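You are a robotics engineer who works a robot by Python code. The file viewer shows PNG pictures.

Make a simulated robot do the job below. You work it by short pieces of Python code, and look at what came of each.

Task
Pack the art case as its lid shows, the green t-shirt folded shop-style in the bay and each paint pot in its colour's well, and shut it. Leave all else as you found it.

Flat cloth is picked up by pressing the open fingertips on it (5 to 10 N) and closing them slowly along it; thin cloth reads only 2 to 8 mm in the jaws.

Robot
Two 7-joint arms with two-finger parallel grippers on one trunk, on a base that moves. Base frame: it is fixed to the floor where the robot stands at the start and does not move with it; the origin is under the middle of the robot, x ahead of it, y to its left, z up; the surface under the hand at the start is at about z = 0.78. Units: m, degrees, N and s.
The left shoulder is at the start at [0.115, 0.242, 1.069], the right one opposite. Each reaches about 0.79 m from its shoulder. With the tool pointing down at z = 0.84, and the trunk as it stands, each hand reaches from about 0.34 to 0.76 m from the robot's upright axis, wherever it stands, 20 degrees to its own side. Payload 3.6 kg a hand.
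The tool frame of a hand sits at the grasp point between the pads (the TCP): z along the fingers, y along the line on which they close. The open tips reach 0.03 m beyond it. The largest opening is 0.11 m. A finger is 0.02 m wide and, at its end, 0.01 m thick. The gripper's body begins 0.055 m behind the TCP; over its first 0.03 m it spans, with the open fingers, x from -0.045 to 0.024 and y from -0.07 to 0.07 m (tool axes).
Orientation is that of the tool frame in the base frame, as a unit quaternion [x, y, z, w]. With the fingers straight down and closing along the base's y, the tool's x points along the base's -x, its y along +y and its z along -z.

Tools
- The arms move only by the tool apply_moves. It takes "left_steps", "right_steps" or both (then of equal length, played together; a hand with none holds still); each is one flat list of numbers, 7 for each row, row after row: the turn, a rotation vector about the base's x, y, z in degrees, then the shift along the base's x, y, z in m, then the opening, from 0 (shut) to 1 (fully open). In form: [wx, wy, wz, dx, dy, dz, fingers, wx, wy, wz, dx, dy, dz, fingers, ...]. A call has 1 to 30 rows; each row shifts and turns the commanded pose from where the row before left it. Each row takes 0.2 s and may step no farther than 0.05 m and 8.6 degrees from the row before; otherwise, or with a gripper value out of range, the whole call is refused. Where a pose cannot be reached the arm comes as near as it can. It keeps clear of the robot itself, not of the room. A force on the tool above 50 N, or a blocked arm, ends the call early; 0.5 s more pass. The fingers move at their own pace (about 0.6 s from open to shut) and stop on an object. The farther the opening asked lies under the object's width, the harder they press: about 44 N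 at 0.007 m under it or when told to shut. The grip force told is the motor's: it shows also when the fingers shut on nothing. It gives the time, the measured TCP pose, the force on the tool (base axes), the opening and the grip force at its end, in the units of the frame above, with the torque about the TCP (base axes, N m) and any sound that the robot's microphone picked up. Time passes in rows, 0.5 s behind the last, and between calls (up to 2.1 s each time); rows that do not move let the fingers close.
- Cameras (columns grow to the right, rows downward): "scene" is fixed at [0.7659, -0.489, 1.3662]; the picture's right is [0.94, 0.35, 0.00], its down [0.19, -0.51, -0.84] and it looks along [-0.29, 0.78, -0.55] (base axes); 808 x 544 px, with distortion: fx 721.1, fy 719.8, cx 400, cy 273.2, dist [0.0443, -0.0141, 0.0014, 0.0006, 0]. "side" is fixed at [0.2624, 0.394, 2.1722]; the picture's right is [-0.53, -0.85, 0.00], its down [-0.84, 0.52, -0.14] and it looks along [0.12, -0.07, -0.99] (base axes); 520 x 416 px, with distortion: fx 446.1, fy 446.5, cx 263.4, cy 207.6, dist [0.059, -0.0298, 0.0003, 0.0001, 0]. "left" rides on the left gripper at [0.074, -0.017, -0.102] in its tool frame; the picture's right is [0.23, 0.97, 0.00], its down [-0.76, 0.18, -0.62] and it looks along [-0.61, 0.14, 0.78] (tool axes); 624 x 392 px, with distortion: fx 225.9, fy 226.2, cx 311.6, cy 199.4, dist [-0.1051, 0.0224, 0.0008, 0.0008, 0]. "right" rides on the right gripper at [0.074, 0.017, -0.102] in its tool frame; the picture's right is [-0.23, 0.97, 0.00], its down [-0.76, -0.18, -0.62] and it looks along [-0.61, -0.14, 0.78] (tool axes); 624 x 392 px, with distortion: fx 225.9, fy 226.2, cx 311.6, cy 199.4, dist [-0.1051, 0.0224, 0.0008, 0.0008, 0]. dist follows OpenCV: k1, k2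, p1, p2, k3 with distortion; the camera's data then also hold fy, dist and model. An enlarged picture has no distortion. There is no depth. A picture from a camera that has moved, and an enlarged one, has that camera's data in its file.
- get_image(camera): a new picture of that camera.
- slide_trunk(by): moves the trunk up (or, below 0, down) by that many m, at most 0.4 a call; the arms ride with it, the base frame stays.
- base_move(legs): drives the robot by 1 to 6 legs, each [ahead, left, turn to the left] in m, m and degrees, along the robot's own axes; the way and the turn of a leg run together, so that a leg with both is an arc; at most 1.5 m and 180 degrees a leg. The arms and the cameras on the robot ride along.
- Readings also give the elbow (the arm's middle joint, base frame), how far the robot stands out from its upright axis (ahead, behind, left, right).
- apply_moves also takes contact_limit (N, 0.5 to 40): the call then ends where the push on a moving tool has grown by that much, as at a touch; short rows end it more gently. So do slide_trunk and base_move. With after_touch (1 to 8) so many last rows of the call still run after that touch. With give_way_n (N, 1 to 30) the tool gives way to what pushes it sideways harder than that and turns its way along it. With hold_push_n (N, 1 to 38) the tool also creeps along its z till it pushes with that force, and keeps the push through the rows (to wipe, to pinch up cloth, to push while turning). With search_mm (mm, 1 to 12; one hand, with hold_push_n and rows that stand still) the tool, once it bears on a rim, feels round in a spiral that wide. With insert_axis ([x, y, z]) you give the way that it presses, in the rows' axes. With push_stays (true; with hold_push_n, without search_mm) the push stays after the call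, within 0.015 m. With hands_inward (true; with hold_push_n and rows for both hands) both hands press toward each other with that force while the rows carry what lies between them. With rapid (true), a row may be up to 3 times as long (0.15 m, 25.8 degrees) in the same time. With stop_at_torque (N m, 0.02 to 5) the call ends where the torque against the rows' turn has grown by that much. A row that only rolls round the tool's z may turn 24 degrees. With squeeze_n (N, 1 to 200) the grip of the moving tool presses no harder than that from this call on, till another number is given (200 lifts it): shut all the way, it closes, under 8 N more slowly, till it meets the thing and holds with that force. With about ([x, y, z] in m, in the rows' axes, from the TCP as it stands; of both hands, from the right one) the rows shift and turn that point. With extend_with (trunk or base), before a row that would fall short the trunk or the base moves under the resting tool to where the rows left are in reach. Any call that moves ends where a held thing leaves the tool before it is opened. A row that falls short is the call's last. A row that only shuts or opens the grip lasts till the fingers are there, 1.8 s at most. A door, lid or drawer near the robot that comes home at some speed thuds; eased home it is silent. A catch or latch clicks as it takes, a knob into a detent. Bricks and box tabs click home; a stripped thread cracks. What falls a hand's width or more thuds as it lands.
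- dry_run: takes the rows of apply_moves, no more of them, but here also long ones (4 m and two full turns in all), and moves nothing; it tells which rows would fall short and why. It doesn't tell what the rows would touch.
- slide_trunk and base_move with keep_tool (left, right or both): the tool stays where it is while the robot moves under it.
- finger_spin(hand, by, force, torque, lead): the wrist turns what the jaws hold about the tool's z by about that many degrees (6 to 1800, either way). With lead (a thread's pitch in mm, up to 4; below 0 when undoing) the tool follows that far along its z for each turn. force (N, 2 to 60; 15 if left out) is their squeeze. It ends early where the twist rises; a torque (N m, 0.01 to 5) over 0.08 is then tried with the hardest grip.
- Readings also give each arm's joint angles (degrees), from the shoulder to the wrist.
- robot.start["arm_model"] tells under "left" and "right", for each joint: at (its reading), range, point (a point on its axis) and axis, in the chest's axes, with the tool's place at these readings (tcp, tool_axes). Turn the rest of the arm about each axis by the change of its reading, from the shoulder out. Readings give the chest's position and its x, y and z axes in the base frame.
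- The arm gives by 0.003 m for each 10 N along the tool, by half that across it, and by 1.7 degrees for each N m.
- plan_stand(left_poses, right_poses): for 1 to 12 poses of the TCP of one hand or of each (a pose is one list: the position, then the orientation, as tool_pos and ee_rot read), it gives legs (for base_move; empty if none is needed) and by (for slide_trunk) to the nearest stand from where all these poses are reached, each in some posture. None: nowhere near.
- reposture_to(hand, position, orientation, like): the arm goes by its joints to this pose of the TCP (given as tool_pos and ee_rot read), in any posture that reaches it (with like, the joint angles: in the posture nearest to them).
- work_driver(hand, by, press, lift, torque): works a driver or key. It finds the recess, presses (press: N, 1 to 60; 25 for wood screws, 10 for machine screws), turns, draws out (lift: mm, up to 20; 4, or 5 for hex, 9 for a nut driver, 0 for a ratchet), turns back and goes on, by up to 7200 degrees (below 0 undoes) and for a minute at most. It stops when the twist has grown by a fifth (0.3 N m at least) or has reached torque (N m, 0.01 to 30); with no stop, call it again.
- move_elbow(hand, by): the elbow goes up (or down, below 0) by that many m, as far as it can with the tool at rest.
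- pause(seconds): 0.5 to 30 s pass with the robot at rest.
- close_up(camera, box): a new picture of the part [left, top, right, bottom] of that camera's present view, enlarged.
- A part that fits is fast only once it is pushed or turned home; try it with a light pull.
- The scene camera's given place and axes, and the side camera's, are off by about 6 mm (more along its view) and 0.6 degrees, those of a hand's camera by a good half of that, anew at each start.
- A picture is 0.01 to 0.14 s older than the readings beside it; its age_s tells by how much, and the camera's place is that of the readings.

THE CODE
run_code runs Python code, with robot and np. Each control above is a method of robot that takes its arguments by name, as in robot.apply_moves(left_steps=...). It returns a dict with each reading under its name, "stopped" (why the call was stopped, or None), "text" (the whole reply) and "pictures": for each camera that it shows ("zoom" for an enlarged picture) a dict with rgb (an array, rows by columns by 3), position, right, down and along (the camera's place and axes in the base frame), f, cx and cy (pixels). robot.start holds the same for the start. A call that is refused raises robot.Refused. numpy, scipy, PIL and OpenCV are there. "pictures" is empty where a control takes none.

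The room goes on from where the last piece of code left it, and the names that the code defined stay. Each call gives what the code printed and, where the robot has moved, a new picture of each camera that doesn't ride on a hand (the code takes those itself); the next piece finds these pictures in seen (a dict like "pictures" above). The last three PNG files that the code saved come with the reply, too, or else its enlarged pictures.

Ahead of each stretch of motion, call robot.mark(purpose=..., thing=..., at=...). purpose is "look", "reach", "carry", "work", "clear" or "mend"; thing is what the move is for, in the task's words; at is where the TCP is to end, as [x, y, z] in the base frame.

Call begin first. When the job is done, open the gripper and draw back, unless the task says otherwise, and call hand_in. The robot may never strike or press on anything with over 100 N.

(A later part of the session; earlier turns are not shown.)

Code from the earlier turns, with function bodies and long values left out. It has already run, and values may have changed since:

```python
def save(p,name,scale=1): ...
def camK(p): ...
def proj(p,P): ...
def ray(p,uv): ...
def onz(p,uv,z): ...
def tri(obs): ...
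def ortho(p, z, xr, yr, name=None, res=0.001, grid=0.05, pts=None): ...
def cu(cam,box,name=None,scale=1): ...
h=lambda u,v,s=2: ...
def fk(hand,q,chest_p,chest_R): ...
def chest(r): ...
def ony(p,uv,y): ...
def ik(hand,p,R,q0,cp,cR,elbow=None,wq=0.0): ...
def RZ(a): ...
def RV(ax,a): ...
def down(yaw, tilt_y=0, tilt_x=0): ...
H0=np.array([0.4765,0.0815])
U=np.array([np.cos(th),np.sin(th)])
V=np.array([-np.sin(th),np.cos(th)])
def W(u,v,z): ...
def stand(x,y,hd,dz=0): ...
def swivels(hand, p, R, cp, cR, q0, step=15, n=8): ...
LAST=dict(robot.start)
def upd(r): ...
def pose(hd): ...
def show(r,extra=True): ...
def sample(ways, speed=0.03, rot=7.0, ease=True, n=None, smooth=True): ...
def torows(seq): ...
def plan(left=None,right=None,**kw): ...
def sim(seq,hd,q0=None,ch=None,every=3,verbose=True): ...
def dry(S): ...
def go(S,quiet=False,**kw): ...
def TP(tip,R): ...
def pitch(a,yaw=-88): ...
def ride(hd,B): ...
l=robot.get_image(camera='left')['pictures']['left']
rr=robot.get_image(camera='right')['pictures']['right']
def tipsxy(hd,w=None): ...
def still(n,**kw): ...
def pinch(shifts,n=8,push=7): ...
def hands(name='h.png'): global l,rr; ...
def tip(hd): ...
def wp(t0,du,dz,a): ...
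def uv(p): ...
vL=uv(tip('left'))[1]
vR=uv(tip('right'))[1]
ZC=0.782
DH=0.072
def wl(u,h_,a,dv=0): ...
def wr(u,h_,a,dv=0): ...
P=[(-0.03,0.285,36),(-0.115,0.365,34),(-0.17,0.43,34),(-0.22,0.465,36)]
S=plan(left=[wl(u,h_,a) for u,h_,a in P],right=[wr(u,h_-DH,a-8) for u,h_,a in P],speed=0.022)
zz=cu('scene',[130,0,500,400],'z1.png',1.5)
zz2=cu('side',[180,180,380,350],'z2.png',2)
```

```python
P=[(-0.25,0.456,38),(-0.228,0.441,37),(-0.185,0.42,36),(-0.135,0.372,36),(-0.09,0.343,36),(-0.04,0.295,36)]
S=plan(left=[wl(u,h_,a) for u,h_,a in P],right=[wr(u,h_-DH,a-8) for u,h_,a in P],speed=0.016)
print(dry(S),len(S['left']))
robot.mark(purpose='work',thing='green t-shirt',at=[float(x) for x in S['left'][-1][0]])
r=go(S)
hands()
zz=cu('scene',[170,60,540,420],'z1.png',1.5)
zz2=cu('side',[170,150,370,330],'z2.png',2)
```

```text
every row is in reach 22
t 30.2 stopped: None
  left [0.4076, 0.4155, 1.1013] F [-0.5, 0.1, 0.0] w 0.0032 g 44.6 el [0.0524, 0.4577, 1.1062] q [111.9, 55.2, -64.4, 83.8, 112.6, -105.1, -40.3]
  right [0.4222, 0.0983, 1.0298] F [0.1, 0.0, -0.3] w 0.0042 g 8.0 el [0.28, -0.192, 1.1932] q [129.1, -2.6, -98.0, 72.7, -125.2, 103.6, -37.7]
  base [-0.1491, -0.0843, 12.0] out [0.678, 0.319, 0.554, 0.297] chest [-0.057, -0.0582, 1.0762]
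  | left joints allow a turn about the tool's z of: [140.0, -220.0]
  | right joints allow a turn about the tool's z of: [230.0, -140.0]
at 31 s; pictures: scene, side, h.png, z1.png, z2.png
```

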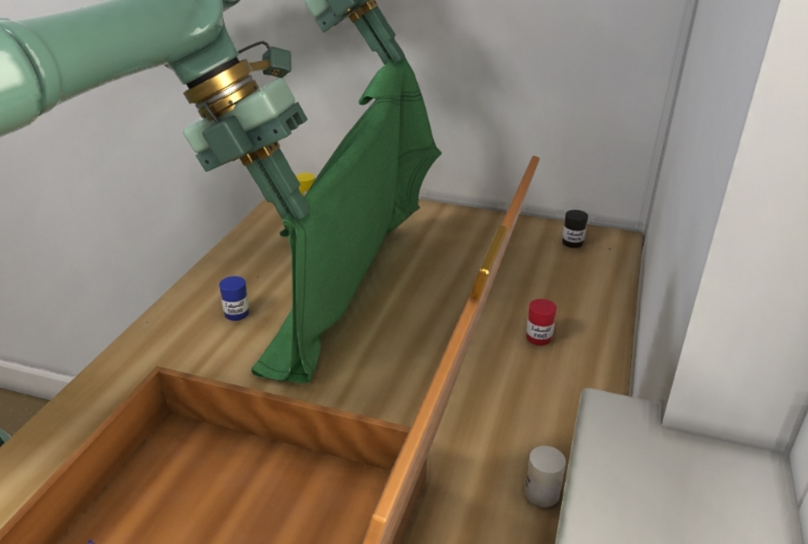

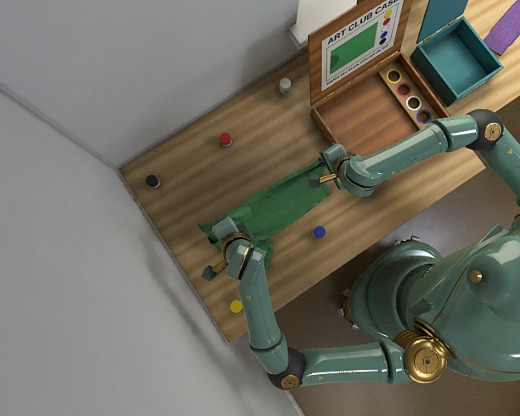

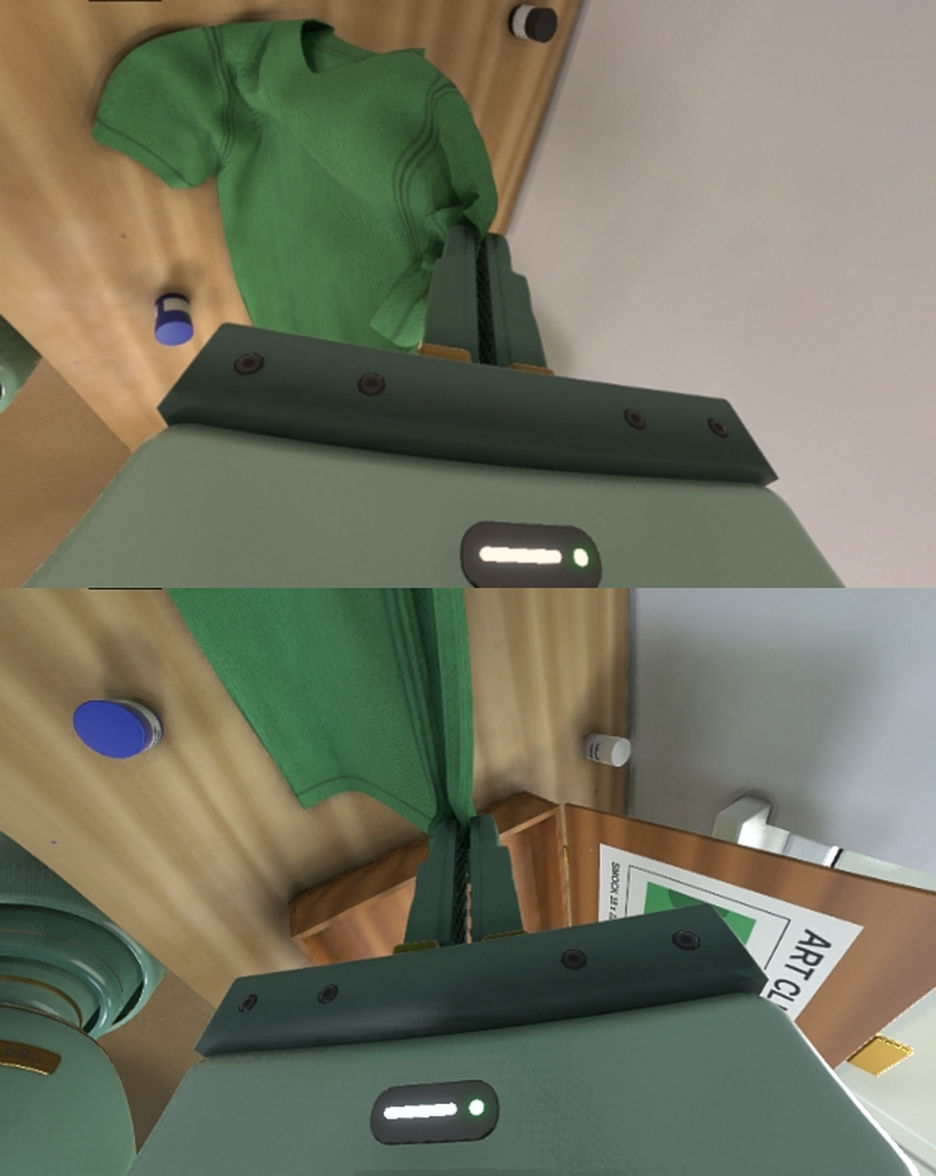

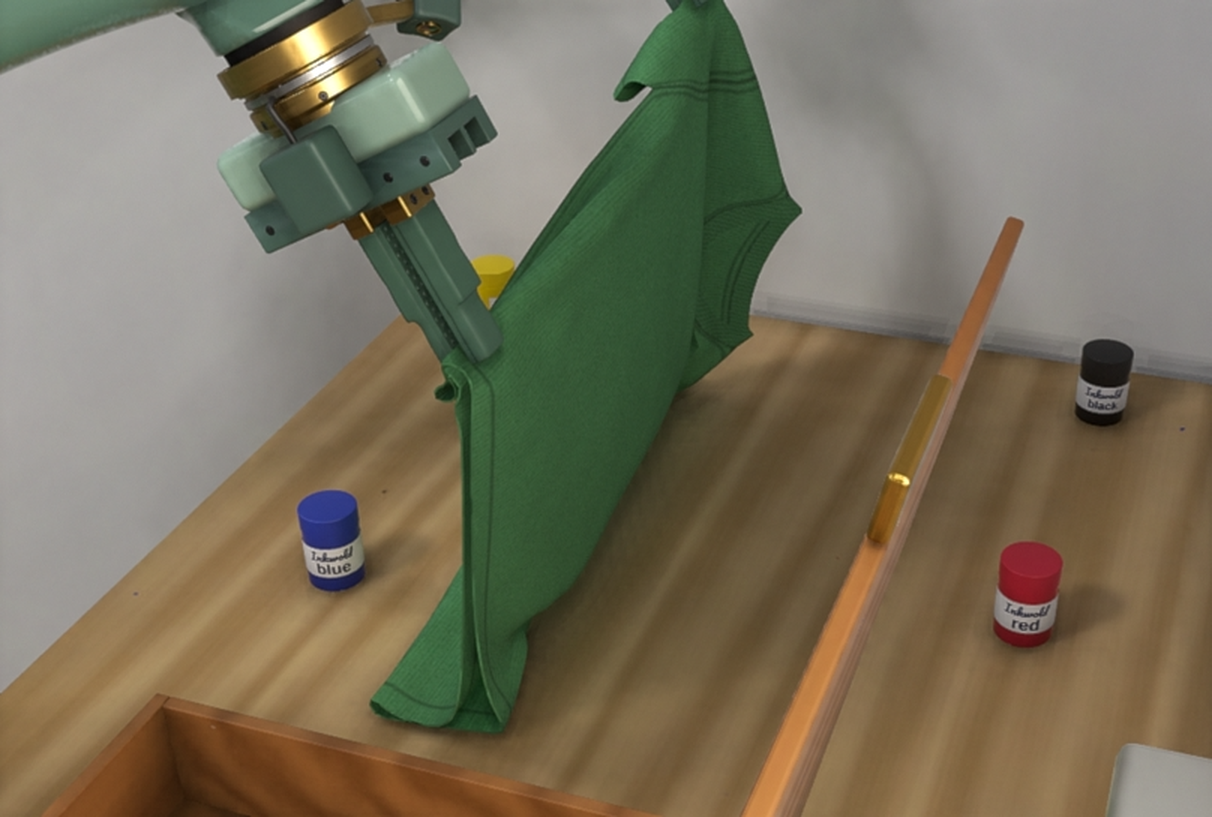

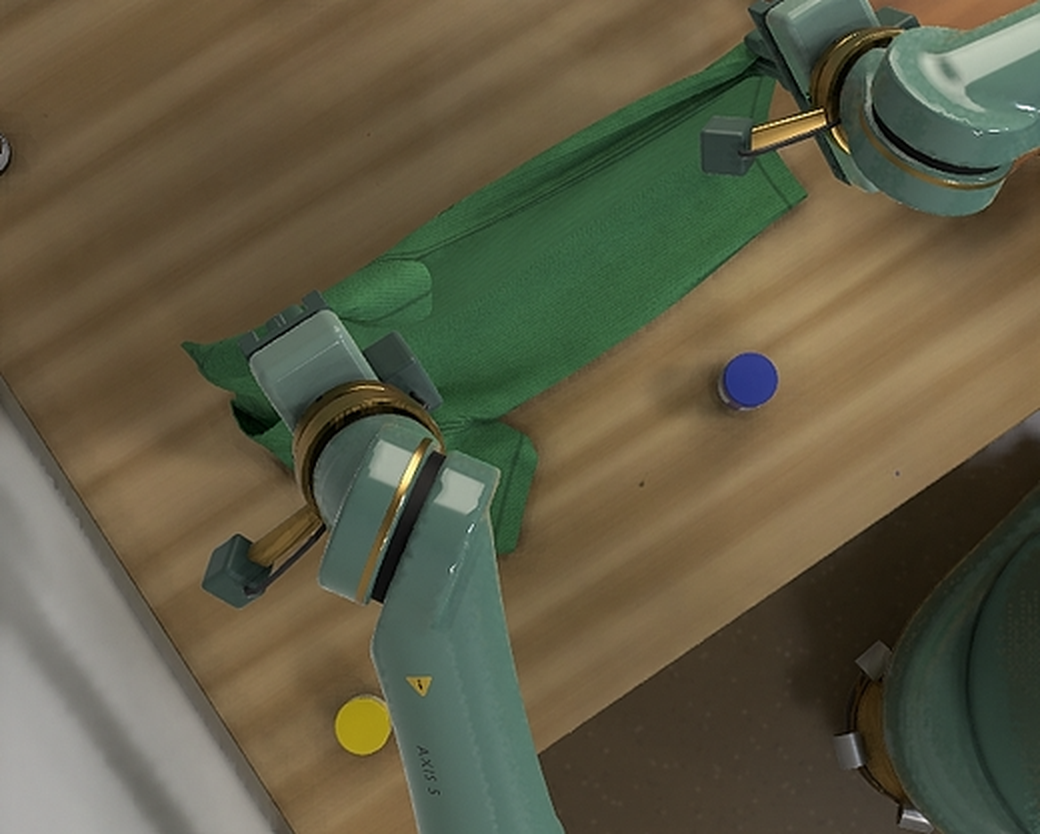

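```python
print('hem corner',uv(onz(zz,[h(372,705,1.5)],0.782)[0]),uv(onz(zz2,[h(807,195)],0.782)[0]),'pit',uv(onz(zz2,[h(497,417)],0.782)[0]))
print('neck lo',*tri([(zz,h(752,336,1.5)),(zz2,h(232,400))]),'neck hi',*tri([(zz,h(801,210,1.5)),(zz2,h(183,344))]))
P=[(0.005,0.255,38),(0.055,0.21,42)]
S=plan(left=[wl(u,h_,a) for u,h_,a in P],right=[wr(u,h_-DH,a-3) for u,h_,a in P],speed=0.016)
print(dry(S),len(S['left']))
robot.mark(purpose='work',thing='green t-shirt',at=[float(x) for x in S['left'][-1][0]])
r=go(S)
def looks(sbox=[200,120,600,450],tbox=[150,120,370,320]):
    global zz,zz2
    hands(); zz=cu('scene',sbox,'z1.png',1.4); zz2=cu('side',tbox,'z2.png',2)
looks()
```

```text
hem corner [-0.116  0.003] [-0.116  0.003] pit [-0.124  0.262]
neck lo [0.439 0.481 0.822] [0.0014, 0.0014] neck hi [0.471 0.482 0.921] [0.001, 0.001]
every row is in reach 11
t 33.5 stopped: None
  left [0.501, 0.4207, 1.014] F [-0.4, 0.1, 0.3] w 0.0032 g 44.5 el [0.0982, 0.432, 1.064] q [99.6, 45.5, -62.3, 70.0, 93.1, -82.2, -55.1]
  right [0.5117, 0.1074, 0.9447] F [-1.6, -1.0, -0.1] w 0.0042 g 8.3 el [0.2961, -0.1689, 1.1225] q [116.9, -6.4, -105.3, 60.1, -136.1, 87.5, -33.1]
  base [-0.1491, -0.0843, 12.0] out [0.771, 0.319, 0.519, 0.301] chest [-0.0569, -0.0581, 1.0761]
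  | left joints allow a turn about the tool's z of: [110.0, -220.0]
  | right joints allow a turn about the tool's z of: [220.0, -150.0]
at 34 s; pictures: scene, side, h.png, z1.png, z2.png
```

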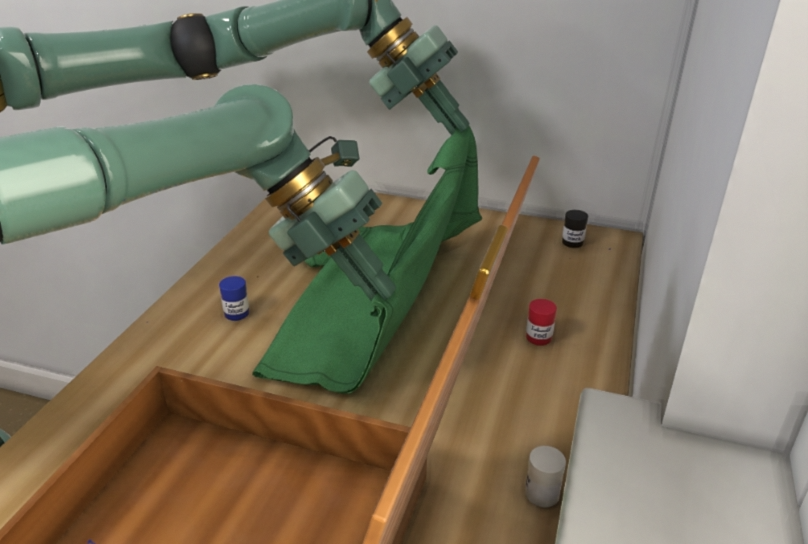

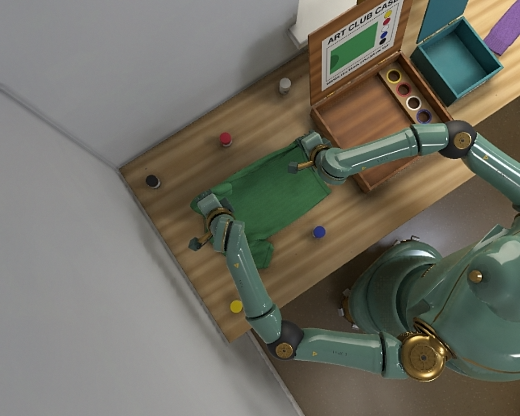

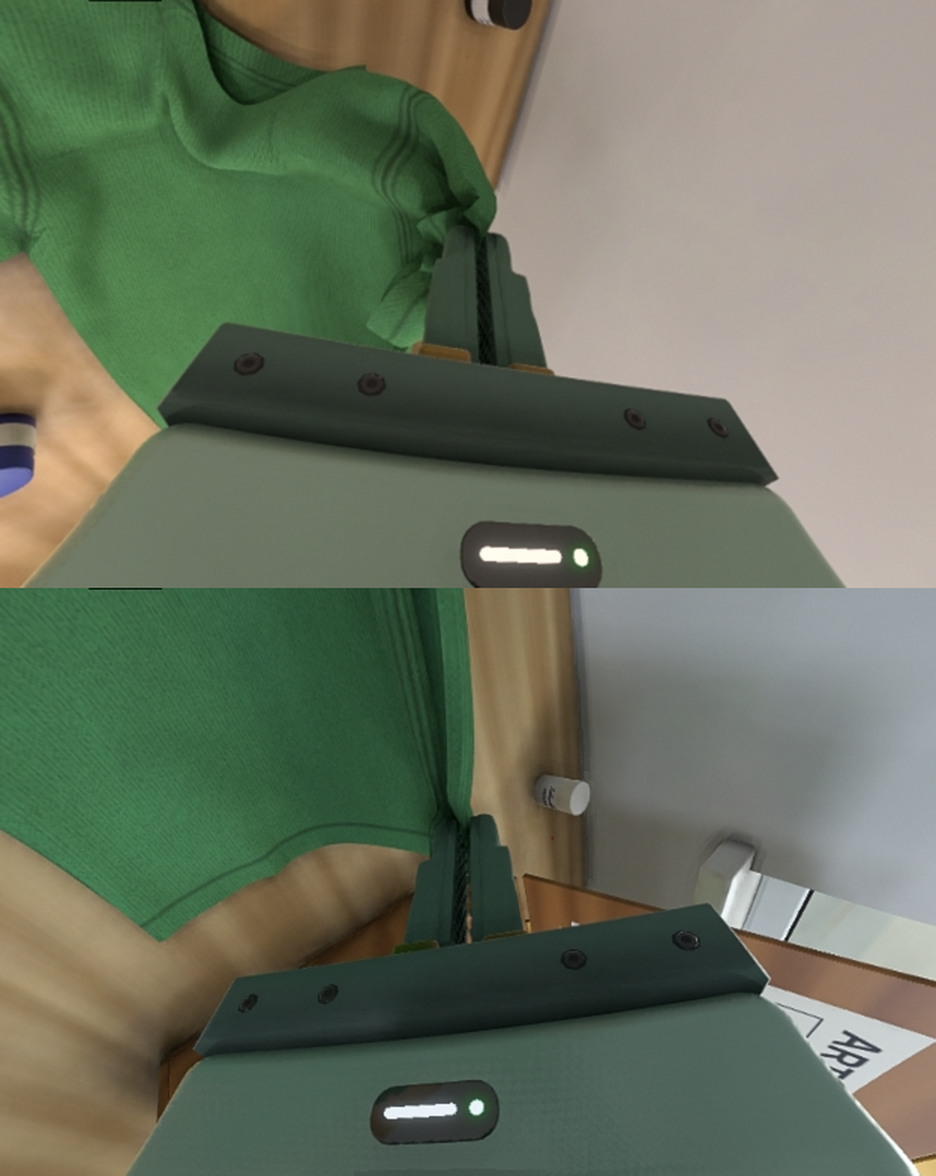

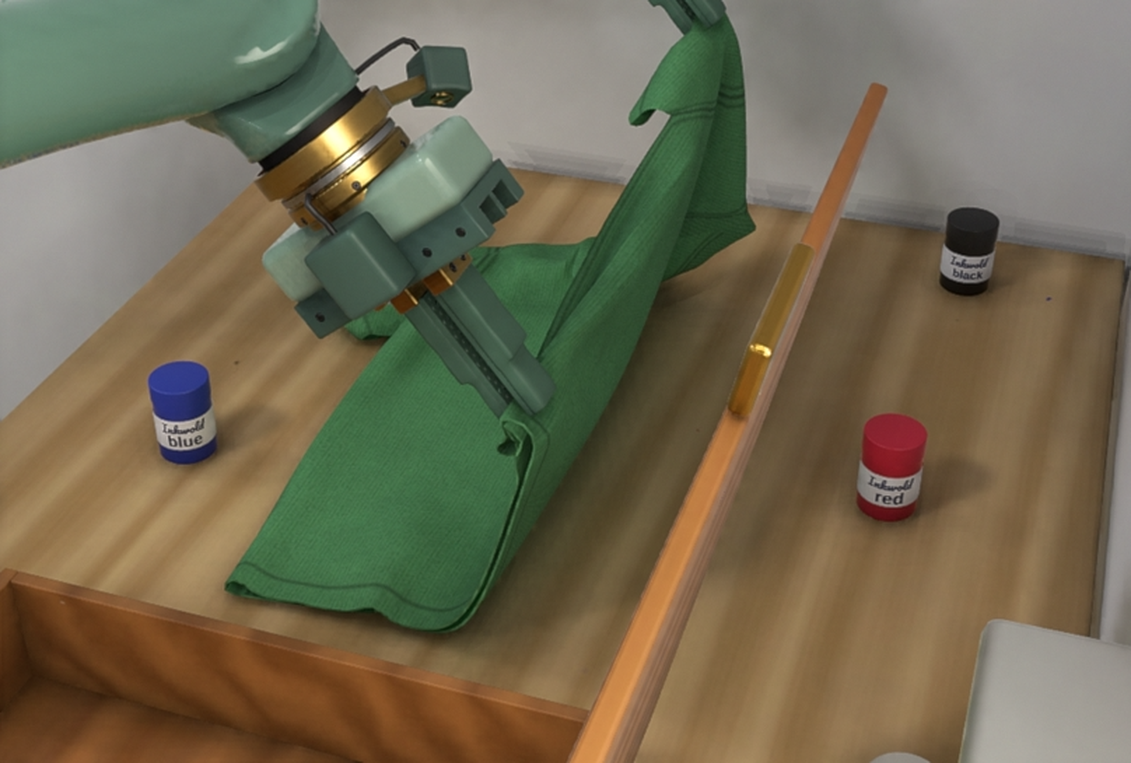

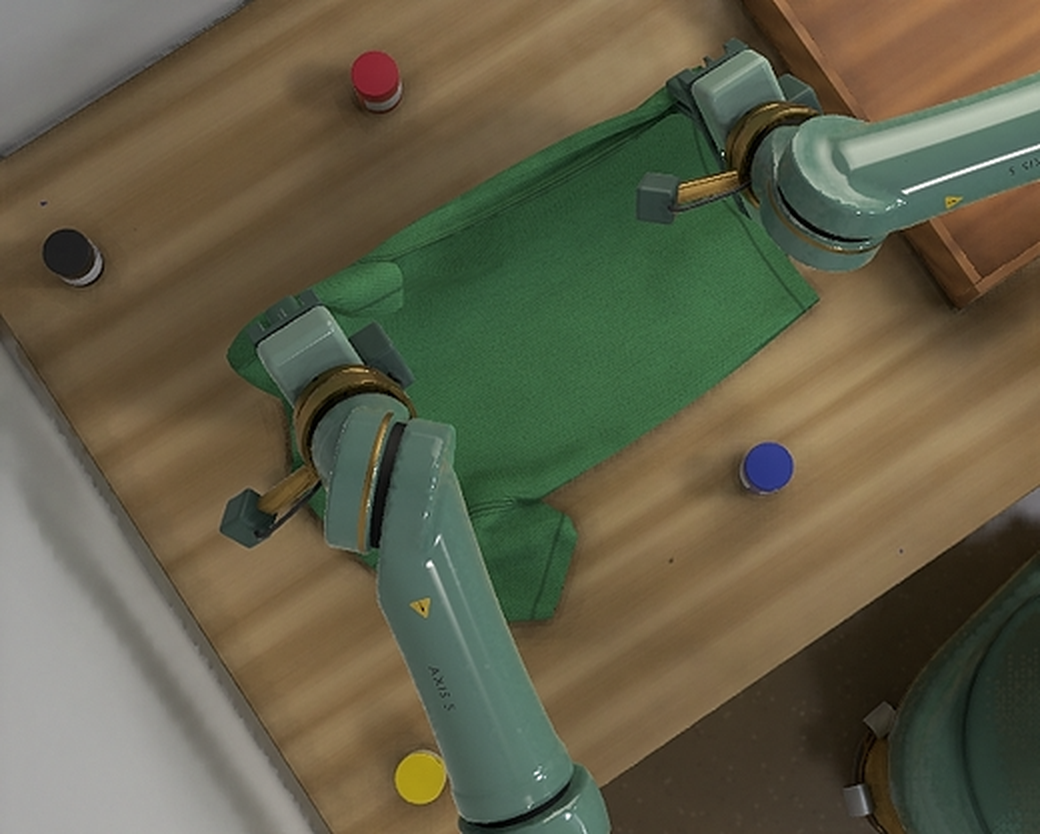

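```python
def drive(x,y,hd,**kw):
    bx,by,bh=LAST['robot x, y, heading']; d=hd-bh
    c=RZ(-(bh+d/2))@np.array([x-bx,y-by,0])
    if abs(d)>1e-3: c=c*np.radians(d/2)/np.sin(np.radians(d/2))
    r=upd(robot.base_move(legs=[[float(c[0]),float(c[1]),float(d)]],**kw)); show(r); return r
ortho(l,0.785,(0.3,0.62),(0.25,0.58),'o1.png',res=0.0005,grid=0.05)
robot.mark(purpose='work',thing='green t-shirt',at=[float(x) for x in pose('left')[0]])
r=drive(-0.035,-0.065,12,keep_tool='both')
```

```text
t 36.8 stopped: None
  left [0.4997, 0.4212, 1.0142] F [-0.3, -0.7, -0.5] w 0.0032 g 43.8 el [0.1094, 0.5034, 1.0613] q [96.0, 66.4, -62.7, 103.6, 96.9, -84.6, -39.1]
  right [0.5119, 0.1084, 0.9454] F [-1.4, -0.4, -0.3] w 0.0042 g 8.5 el [0.4115, -0.1768, 1.1591] q [123.2, -0.8, -105.2, 91.5, -141.3, 99.8, -15.2]
  base [-0.0365, -0.0622, 12.0] out [0.654, 0.323, 0.589, 0.299] chest [0.0564, -0.0385, 1.0763]
at 37 s; pictures: scene, side, o1.png
```

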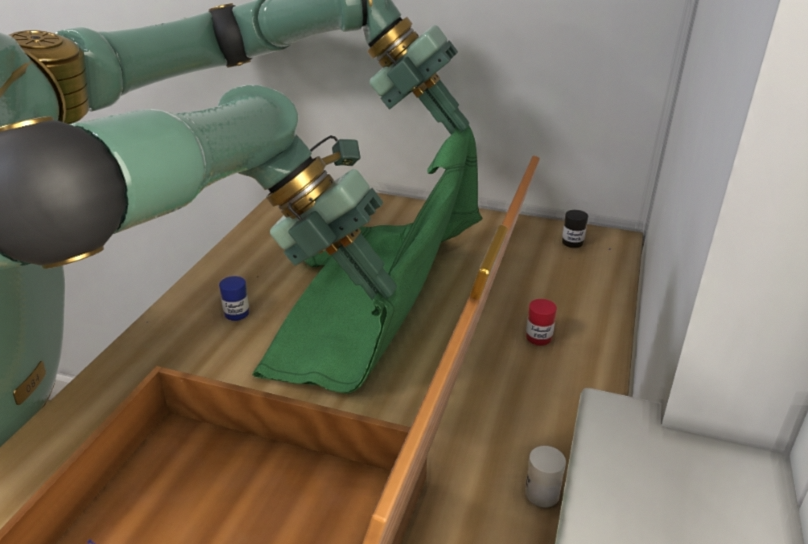

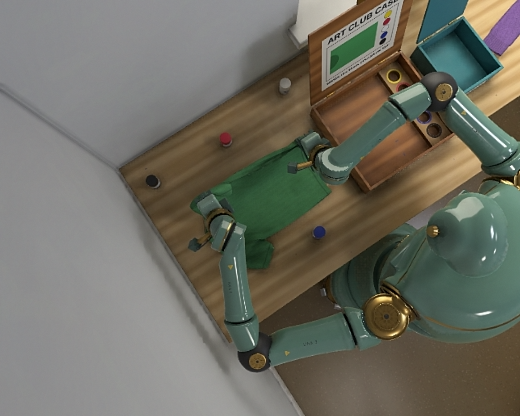

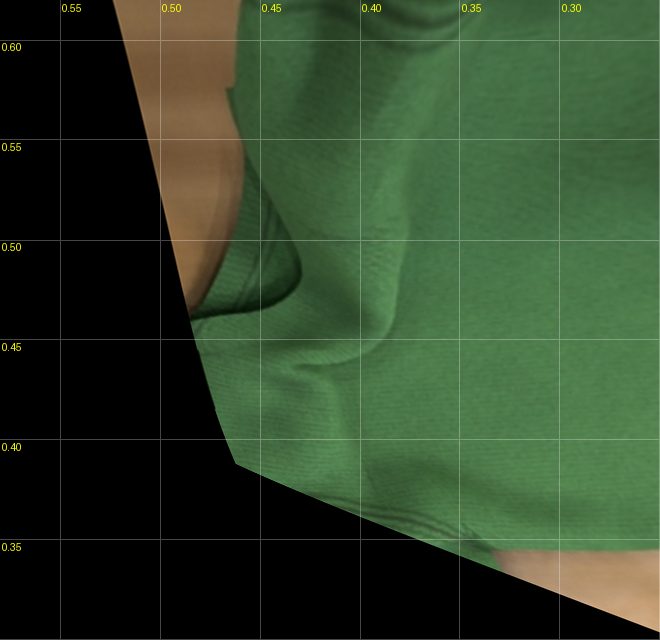

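```python
P=[(0.10,0.168,42),(0.152,0.115,40)]
S=plan(left=[wl(0.10,0.168,42,0.006),wl(0.155,0.115,40,0.012)],right=[wr(0.10,0.096,40),wr(0.155,0.045,40)],speed=0.016)
print(dry(S),len(S['left'])); _=sim(S['left'],'left',every=4); _=sim(S['right'],'right',every=4)
robot.mark(purpose='work',thing='green t-shirt',at=[float(x) for x in S['left'][-1][0]])
r=go(S)
looks()
```

```text
every row is in reach 12
   l 0 [0.503 0.422 1.011] [ 96.  66. -63. 103.  96. -84. -39.] err 0.000 el [0.116 0.501 1.059] wr [0.377 0.417 1.152]
   l 4 [0.544 0.426 0.973] [ 92.  60. -64.  94.  90. -78. -45.] err 0.000 el [0.145 0.489 1.043] wr [0.417 0.422 1.114]
   l 8 [0.588 0.432 0.931] [ 90.  51. -65.  81.  87. -73. -52.] err 0.000 el [0.183 0.468 1.027] wr [0.465 0.428 1.076]
   l 10 [0.6   0.434 0.92 ] [ 90.  49. -65.  76.  87. -72. -54.] err 0.000 el [0.193 0.461 1.023] wr [0.478 0.43  1.066]
   r 0 [0.516 0.108 0.942] [ 123.   -1. -106.   91. -142.   99.  -15.] err 0.000 el [ 0.412 -0.177  1.157] wr [0.396 0.104 1.089]
   r 4 [0.556 0.106 0.902] [ 117.   -1. -108.   84. -145.   93.  -16.] err 0.000 el [ 0.419 -0.177  1.124] wr [0.434 0.102 1.047]
   r 8 [0.6   0.107 0.86 ] [ 110.   -2. -110.   73. -146.   85.  -19.] err 0.000 el [ 0.421 -0.169  1.087] wr [0.478 0.103 1.006]
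   r 10 [0.611 0.108 0.85 ] [ 108.   -3. -110.   69. -146.   83.  -20.] err 0.000 el [ 0.42  -0.165  1.077] wr [0.489 0.104 0.996]
t 40.6 stopped: None
  left [0.5996, 0.4345, 0.9201] F [-0.2, -1.5, -0.2] w 0.0032 g 43.7 el [0.1922, 0.4612, 1.0216] q [88.9, 49.3, -64.3, 77.0, 86.2, -72.0, -54.6]
  right [0.6087, 0.1089, 0.8475] F [-0.2, 1.5, 1.0] w 0.0042 g 8.7 el [0.4195, -0.1676, 1.0764] q [108.4, -2.6, -110.4, 69.5, -145.8, 82.8, -19.6]
  base [-0.0367, -0.0623, 12.0] out [0.755, 0.323, 0.533, 0.3] chest [0.0568, -0.0385, 1.0762]
  | left joints allow a turn about the tool's z of: [110.0, -220.0]
  | right joints allow a turn about the tool's z of: [200.0, -170.0]
at 41 s; pictures: scene, side, h.png, z1.png, z2.png
```

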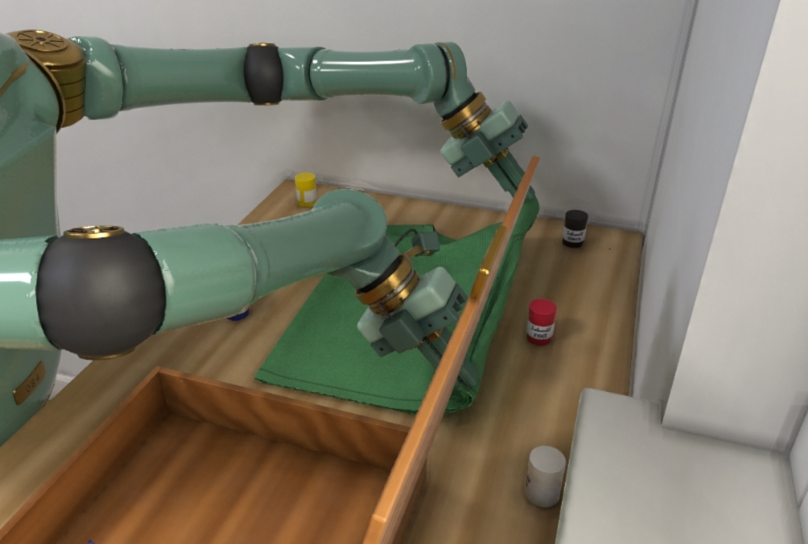

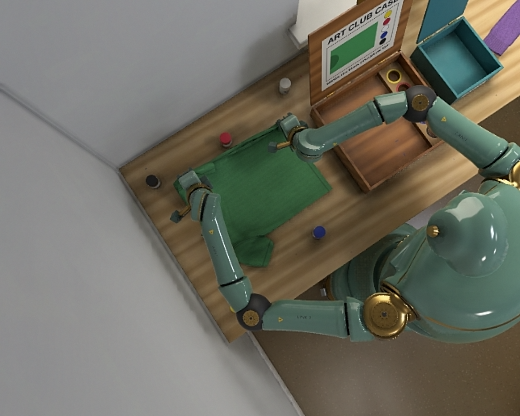

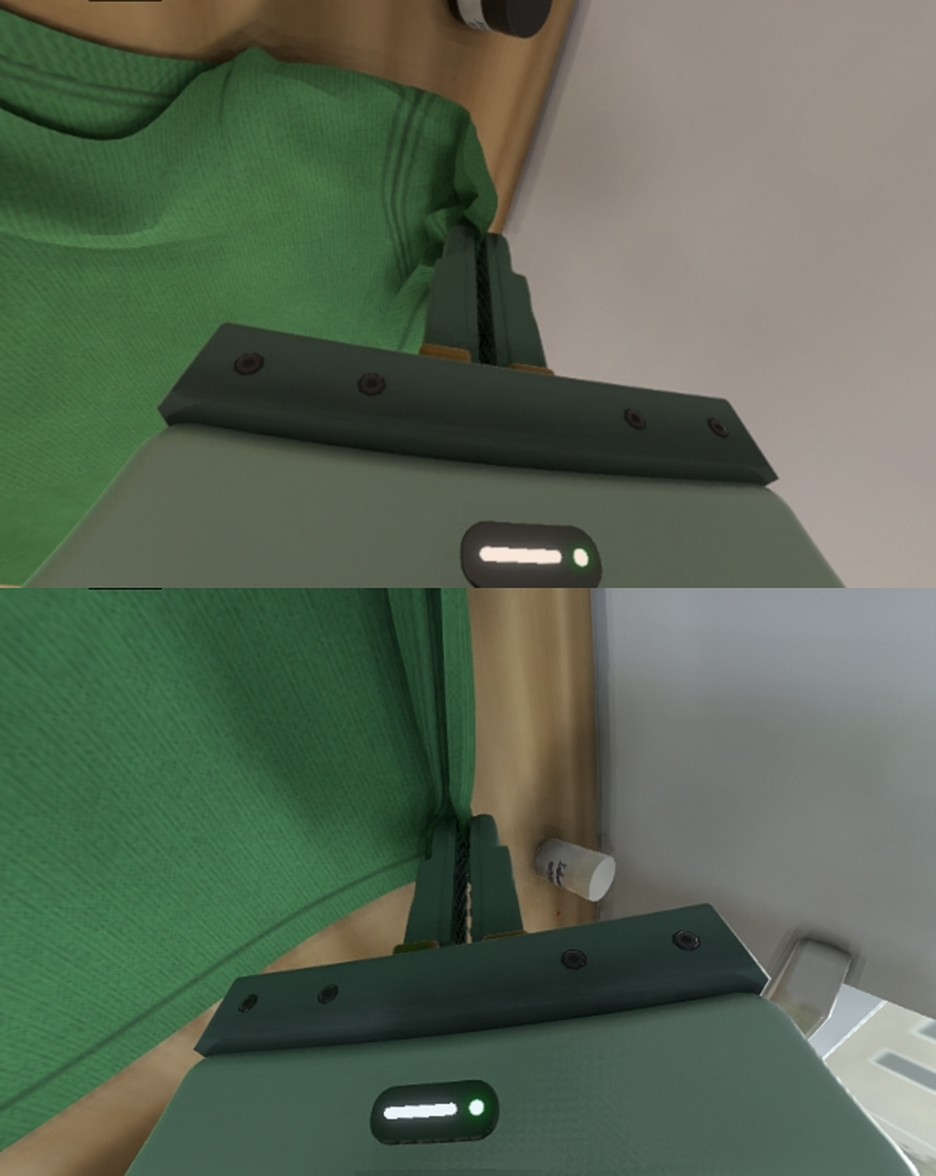

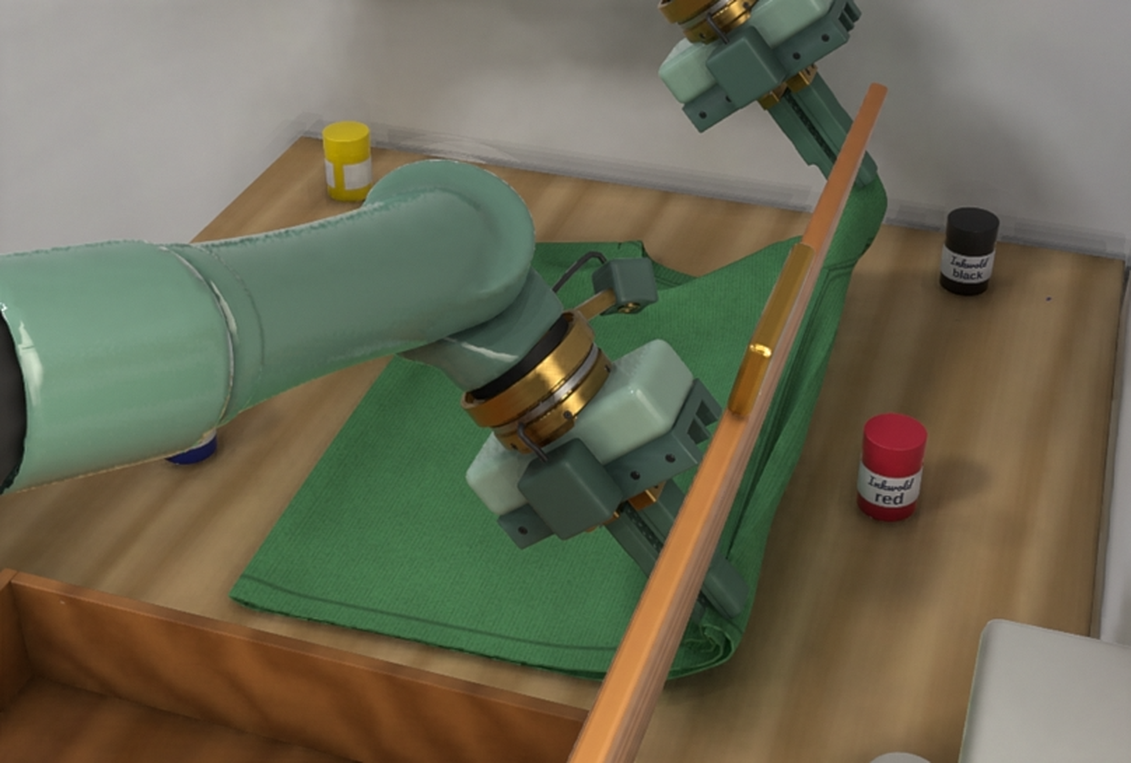

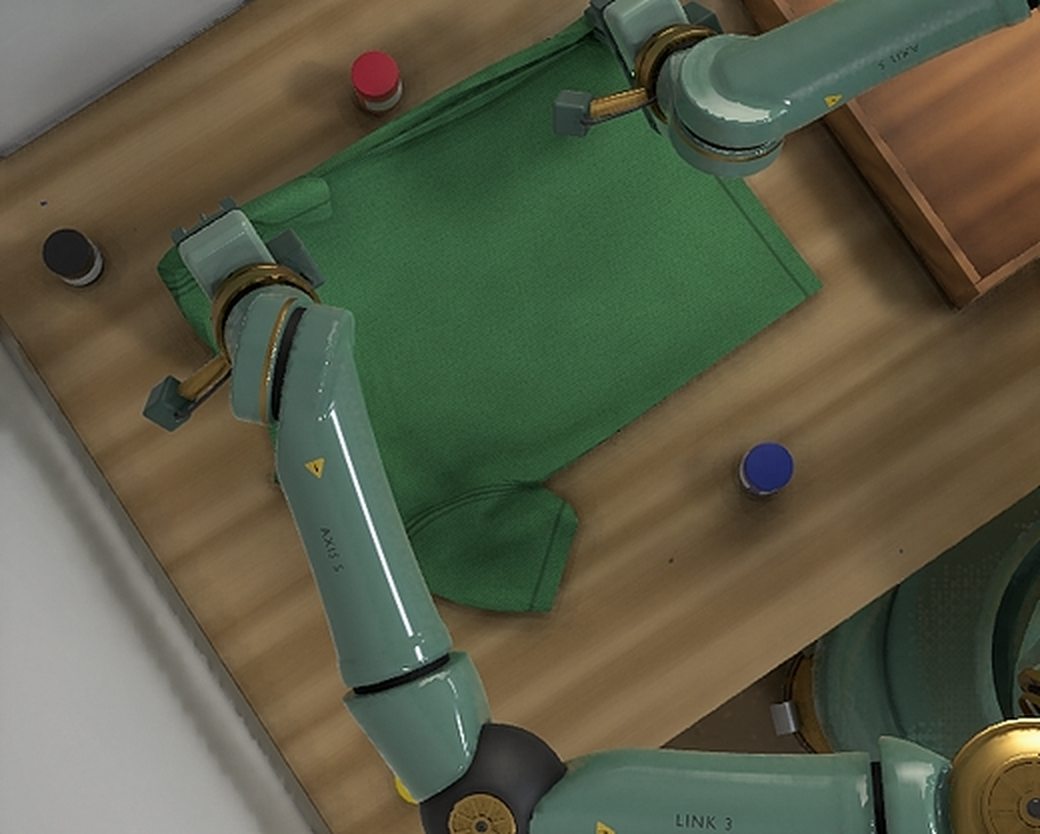

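```python
print('hem corner',uv(onz(zz,[h(232,596,1.4)],0.782)[0]),uv(onz(zz2,[h(821,287)],0.782)[0]),'pit',uv(onz(zz2,[h(541,482)],0.782)[0]),'tip',uv(onz(zz2,[h(551,611)],0.782)[0]),'neckN',uv(onz(zz,[h(643,242,1.4)],0.787)[0]))
ortho(l,0.785,(0.42,0.72),(0.30,0.58),'o1.png',res=0.0005,grid=0.05)
ortho(zz2,0.785,(0.22,0.72),(0.04,0.58),'o2.png',res=0.0007,grid=0.05)
ortho(rr,0.785,(0.35,0.72),(0.03,0.30),'o3.png',res=0.0005,grid=0.05)
print(uv(tip('left')),uv(tip('right')),tip('left'),tip('right'))
```

```text
hem corner [-0.106 -0.008] [-0.108 -0.004] pit [-0.113  0.254] tip [-0.196  0.301] neckN [-0.005  0.414]
[0.155 0.348] [0.152 0.023] [0.619 0.435 0.897] [0.628 0.11  0.825]
at 41 s; pictures: o1.png, o2.png, o3.png
```

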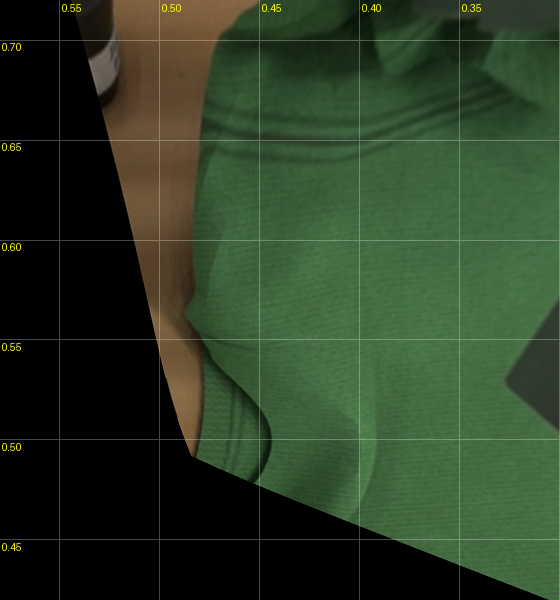

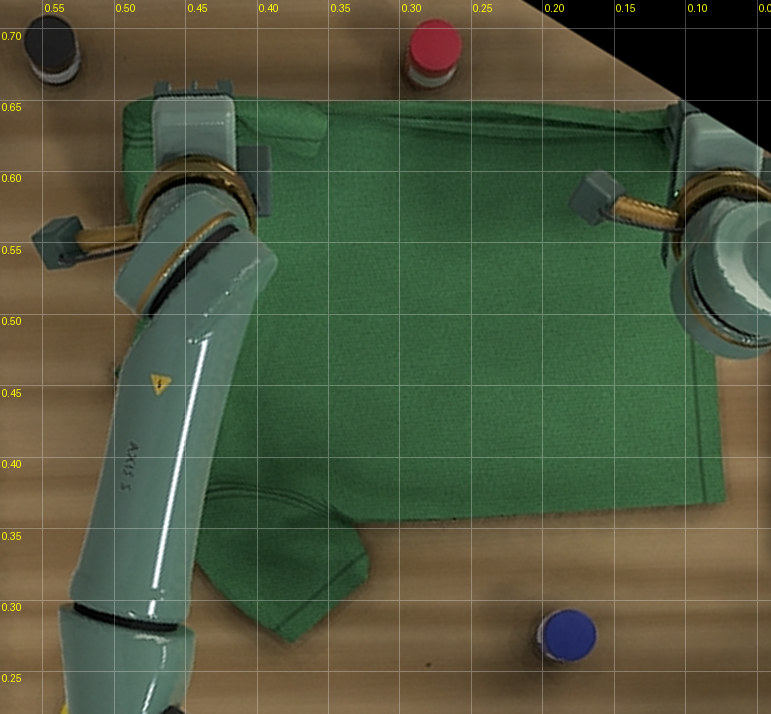

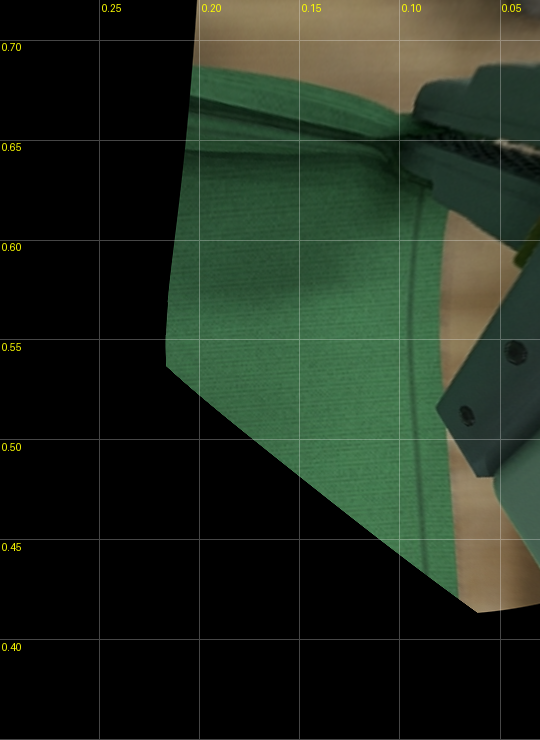

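```python
S=plan(left=[wl(0.125,0.092,32,0.008),wl(0.085,0.055,20,0.003),wl(0.056,0.014,8,0.0)],
       right=[wr(0.147,0.036,32),wr(0.139,0.027,22),wr(0.132,0.018,15)],speed=0.015)
print(dry(S),len(S['left'])); _=sim(S['left'],'left',every=4); _=sim(S['right'],'right',every=4)
robot.mark(purpose='work',thing='green t-shirt',at=[float(x) for x in S['left'][-1][0]])
r=go(S)
looks()
```

```text
every row is in reach 12
   l 0 [0.596 0.434 0.917] [ 89.  49. -65.  77.  87. -73. -54.] err 0.000 el [0.192 0.462 1.021] wr [0.476 0.43  1.065]
   l 4 [0.556 0.426 0.884] [ 90.  50. -68.  79.  96. -86. -48.] err 0.000 el [0.187 0.465 1.023] wr [0.472 0.423 1.054]
   l 8 [0.523 0.42  0.839] [ 90.  48. -73.  75. 105. -97. -45.] err 0.000 el [0.197 0.458 1.018] wr [0.484 0.419 1.025]
   l 10 [0.517 0.419 0.826] [  90.   47.  -74.   73.  107. -100.  -45.] err 0.000 el [0.203 0.453 1.015] wr [0.49  0.418 1.014]
   r 0 [0.608 0.109 0.847] [ 108.   -3. -110.   69. -145.   83.  -21.] err 0.000 el [ 0.42  -0.164  1.077] wr [0.489 0.105 0.995]
   r 4 [0.605 0.108 0.84 ] [ 106.   -3. -105.   61. -133.   84.  -33.] err 0.000 el [ 0.419 -0.16   1.069] wr [0.518 0.105 1.009]
   r 8 [0.601 0.108 0.832] [ 104.   -6. -102.   51. -125.   87.  -45.] err 0.000 el [ 0.414 -0.148  1.06 ] wr [0.545 0.106 1.013]
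   r 10 [0.6   0.108 0.829] [ 104.   -7. -102.   48. -123.   88.  -48.] err 0.000 el [ 0.412 -0.144  1.058] wr [0.551 0.106 1.013]
t 43.6 stopped: None
  left [0.5179, 0.4185, 0.8262] F [0.5, -0.1, 0.8] w 0.003 g 43.6 el [0.2007, 0.4535, 1.0148] q [88.8, 46.9, -73.1, 73.4, 107.0, -100.3, -44.2]
  right [0.6027, 0.1056, 0.831] F [0.3, 0.2, 0.2] w 0.0041 g 8.1 el [0.4126, -0.1479, 1.0625] q [104.3, -6.4, -102.4, 48.5, -122.2, 87.9, -47.9]
  base [-0.0367, -0.0623, 12.0] out [0.703, 0.323, 0.52, 0.301] chest [0.0567, -0.0385, 1.0762]
  | left joints allow a turn about the tool's z of: [130.0, -220.0]
  | right joints allow a turn about the tool's z of: [230.0, -120.0]
at 44 s; pictures: scene, side, h.png, z1.png, z2.png
```

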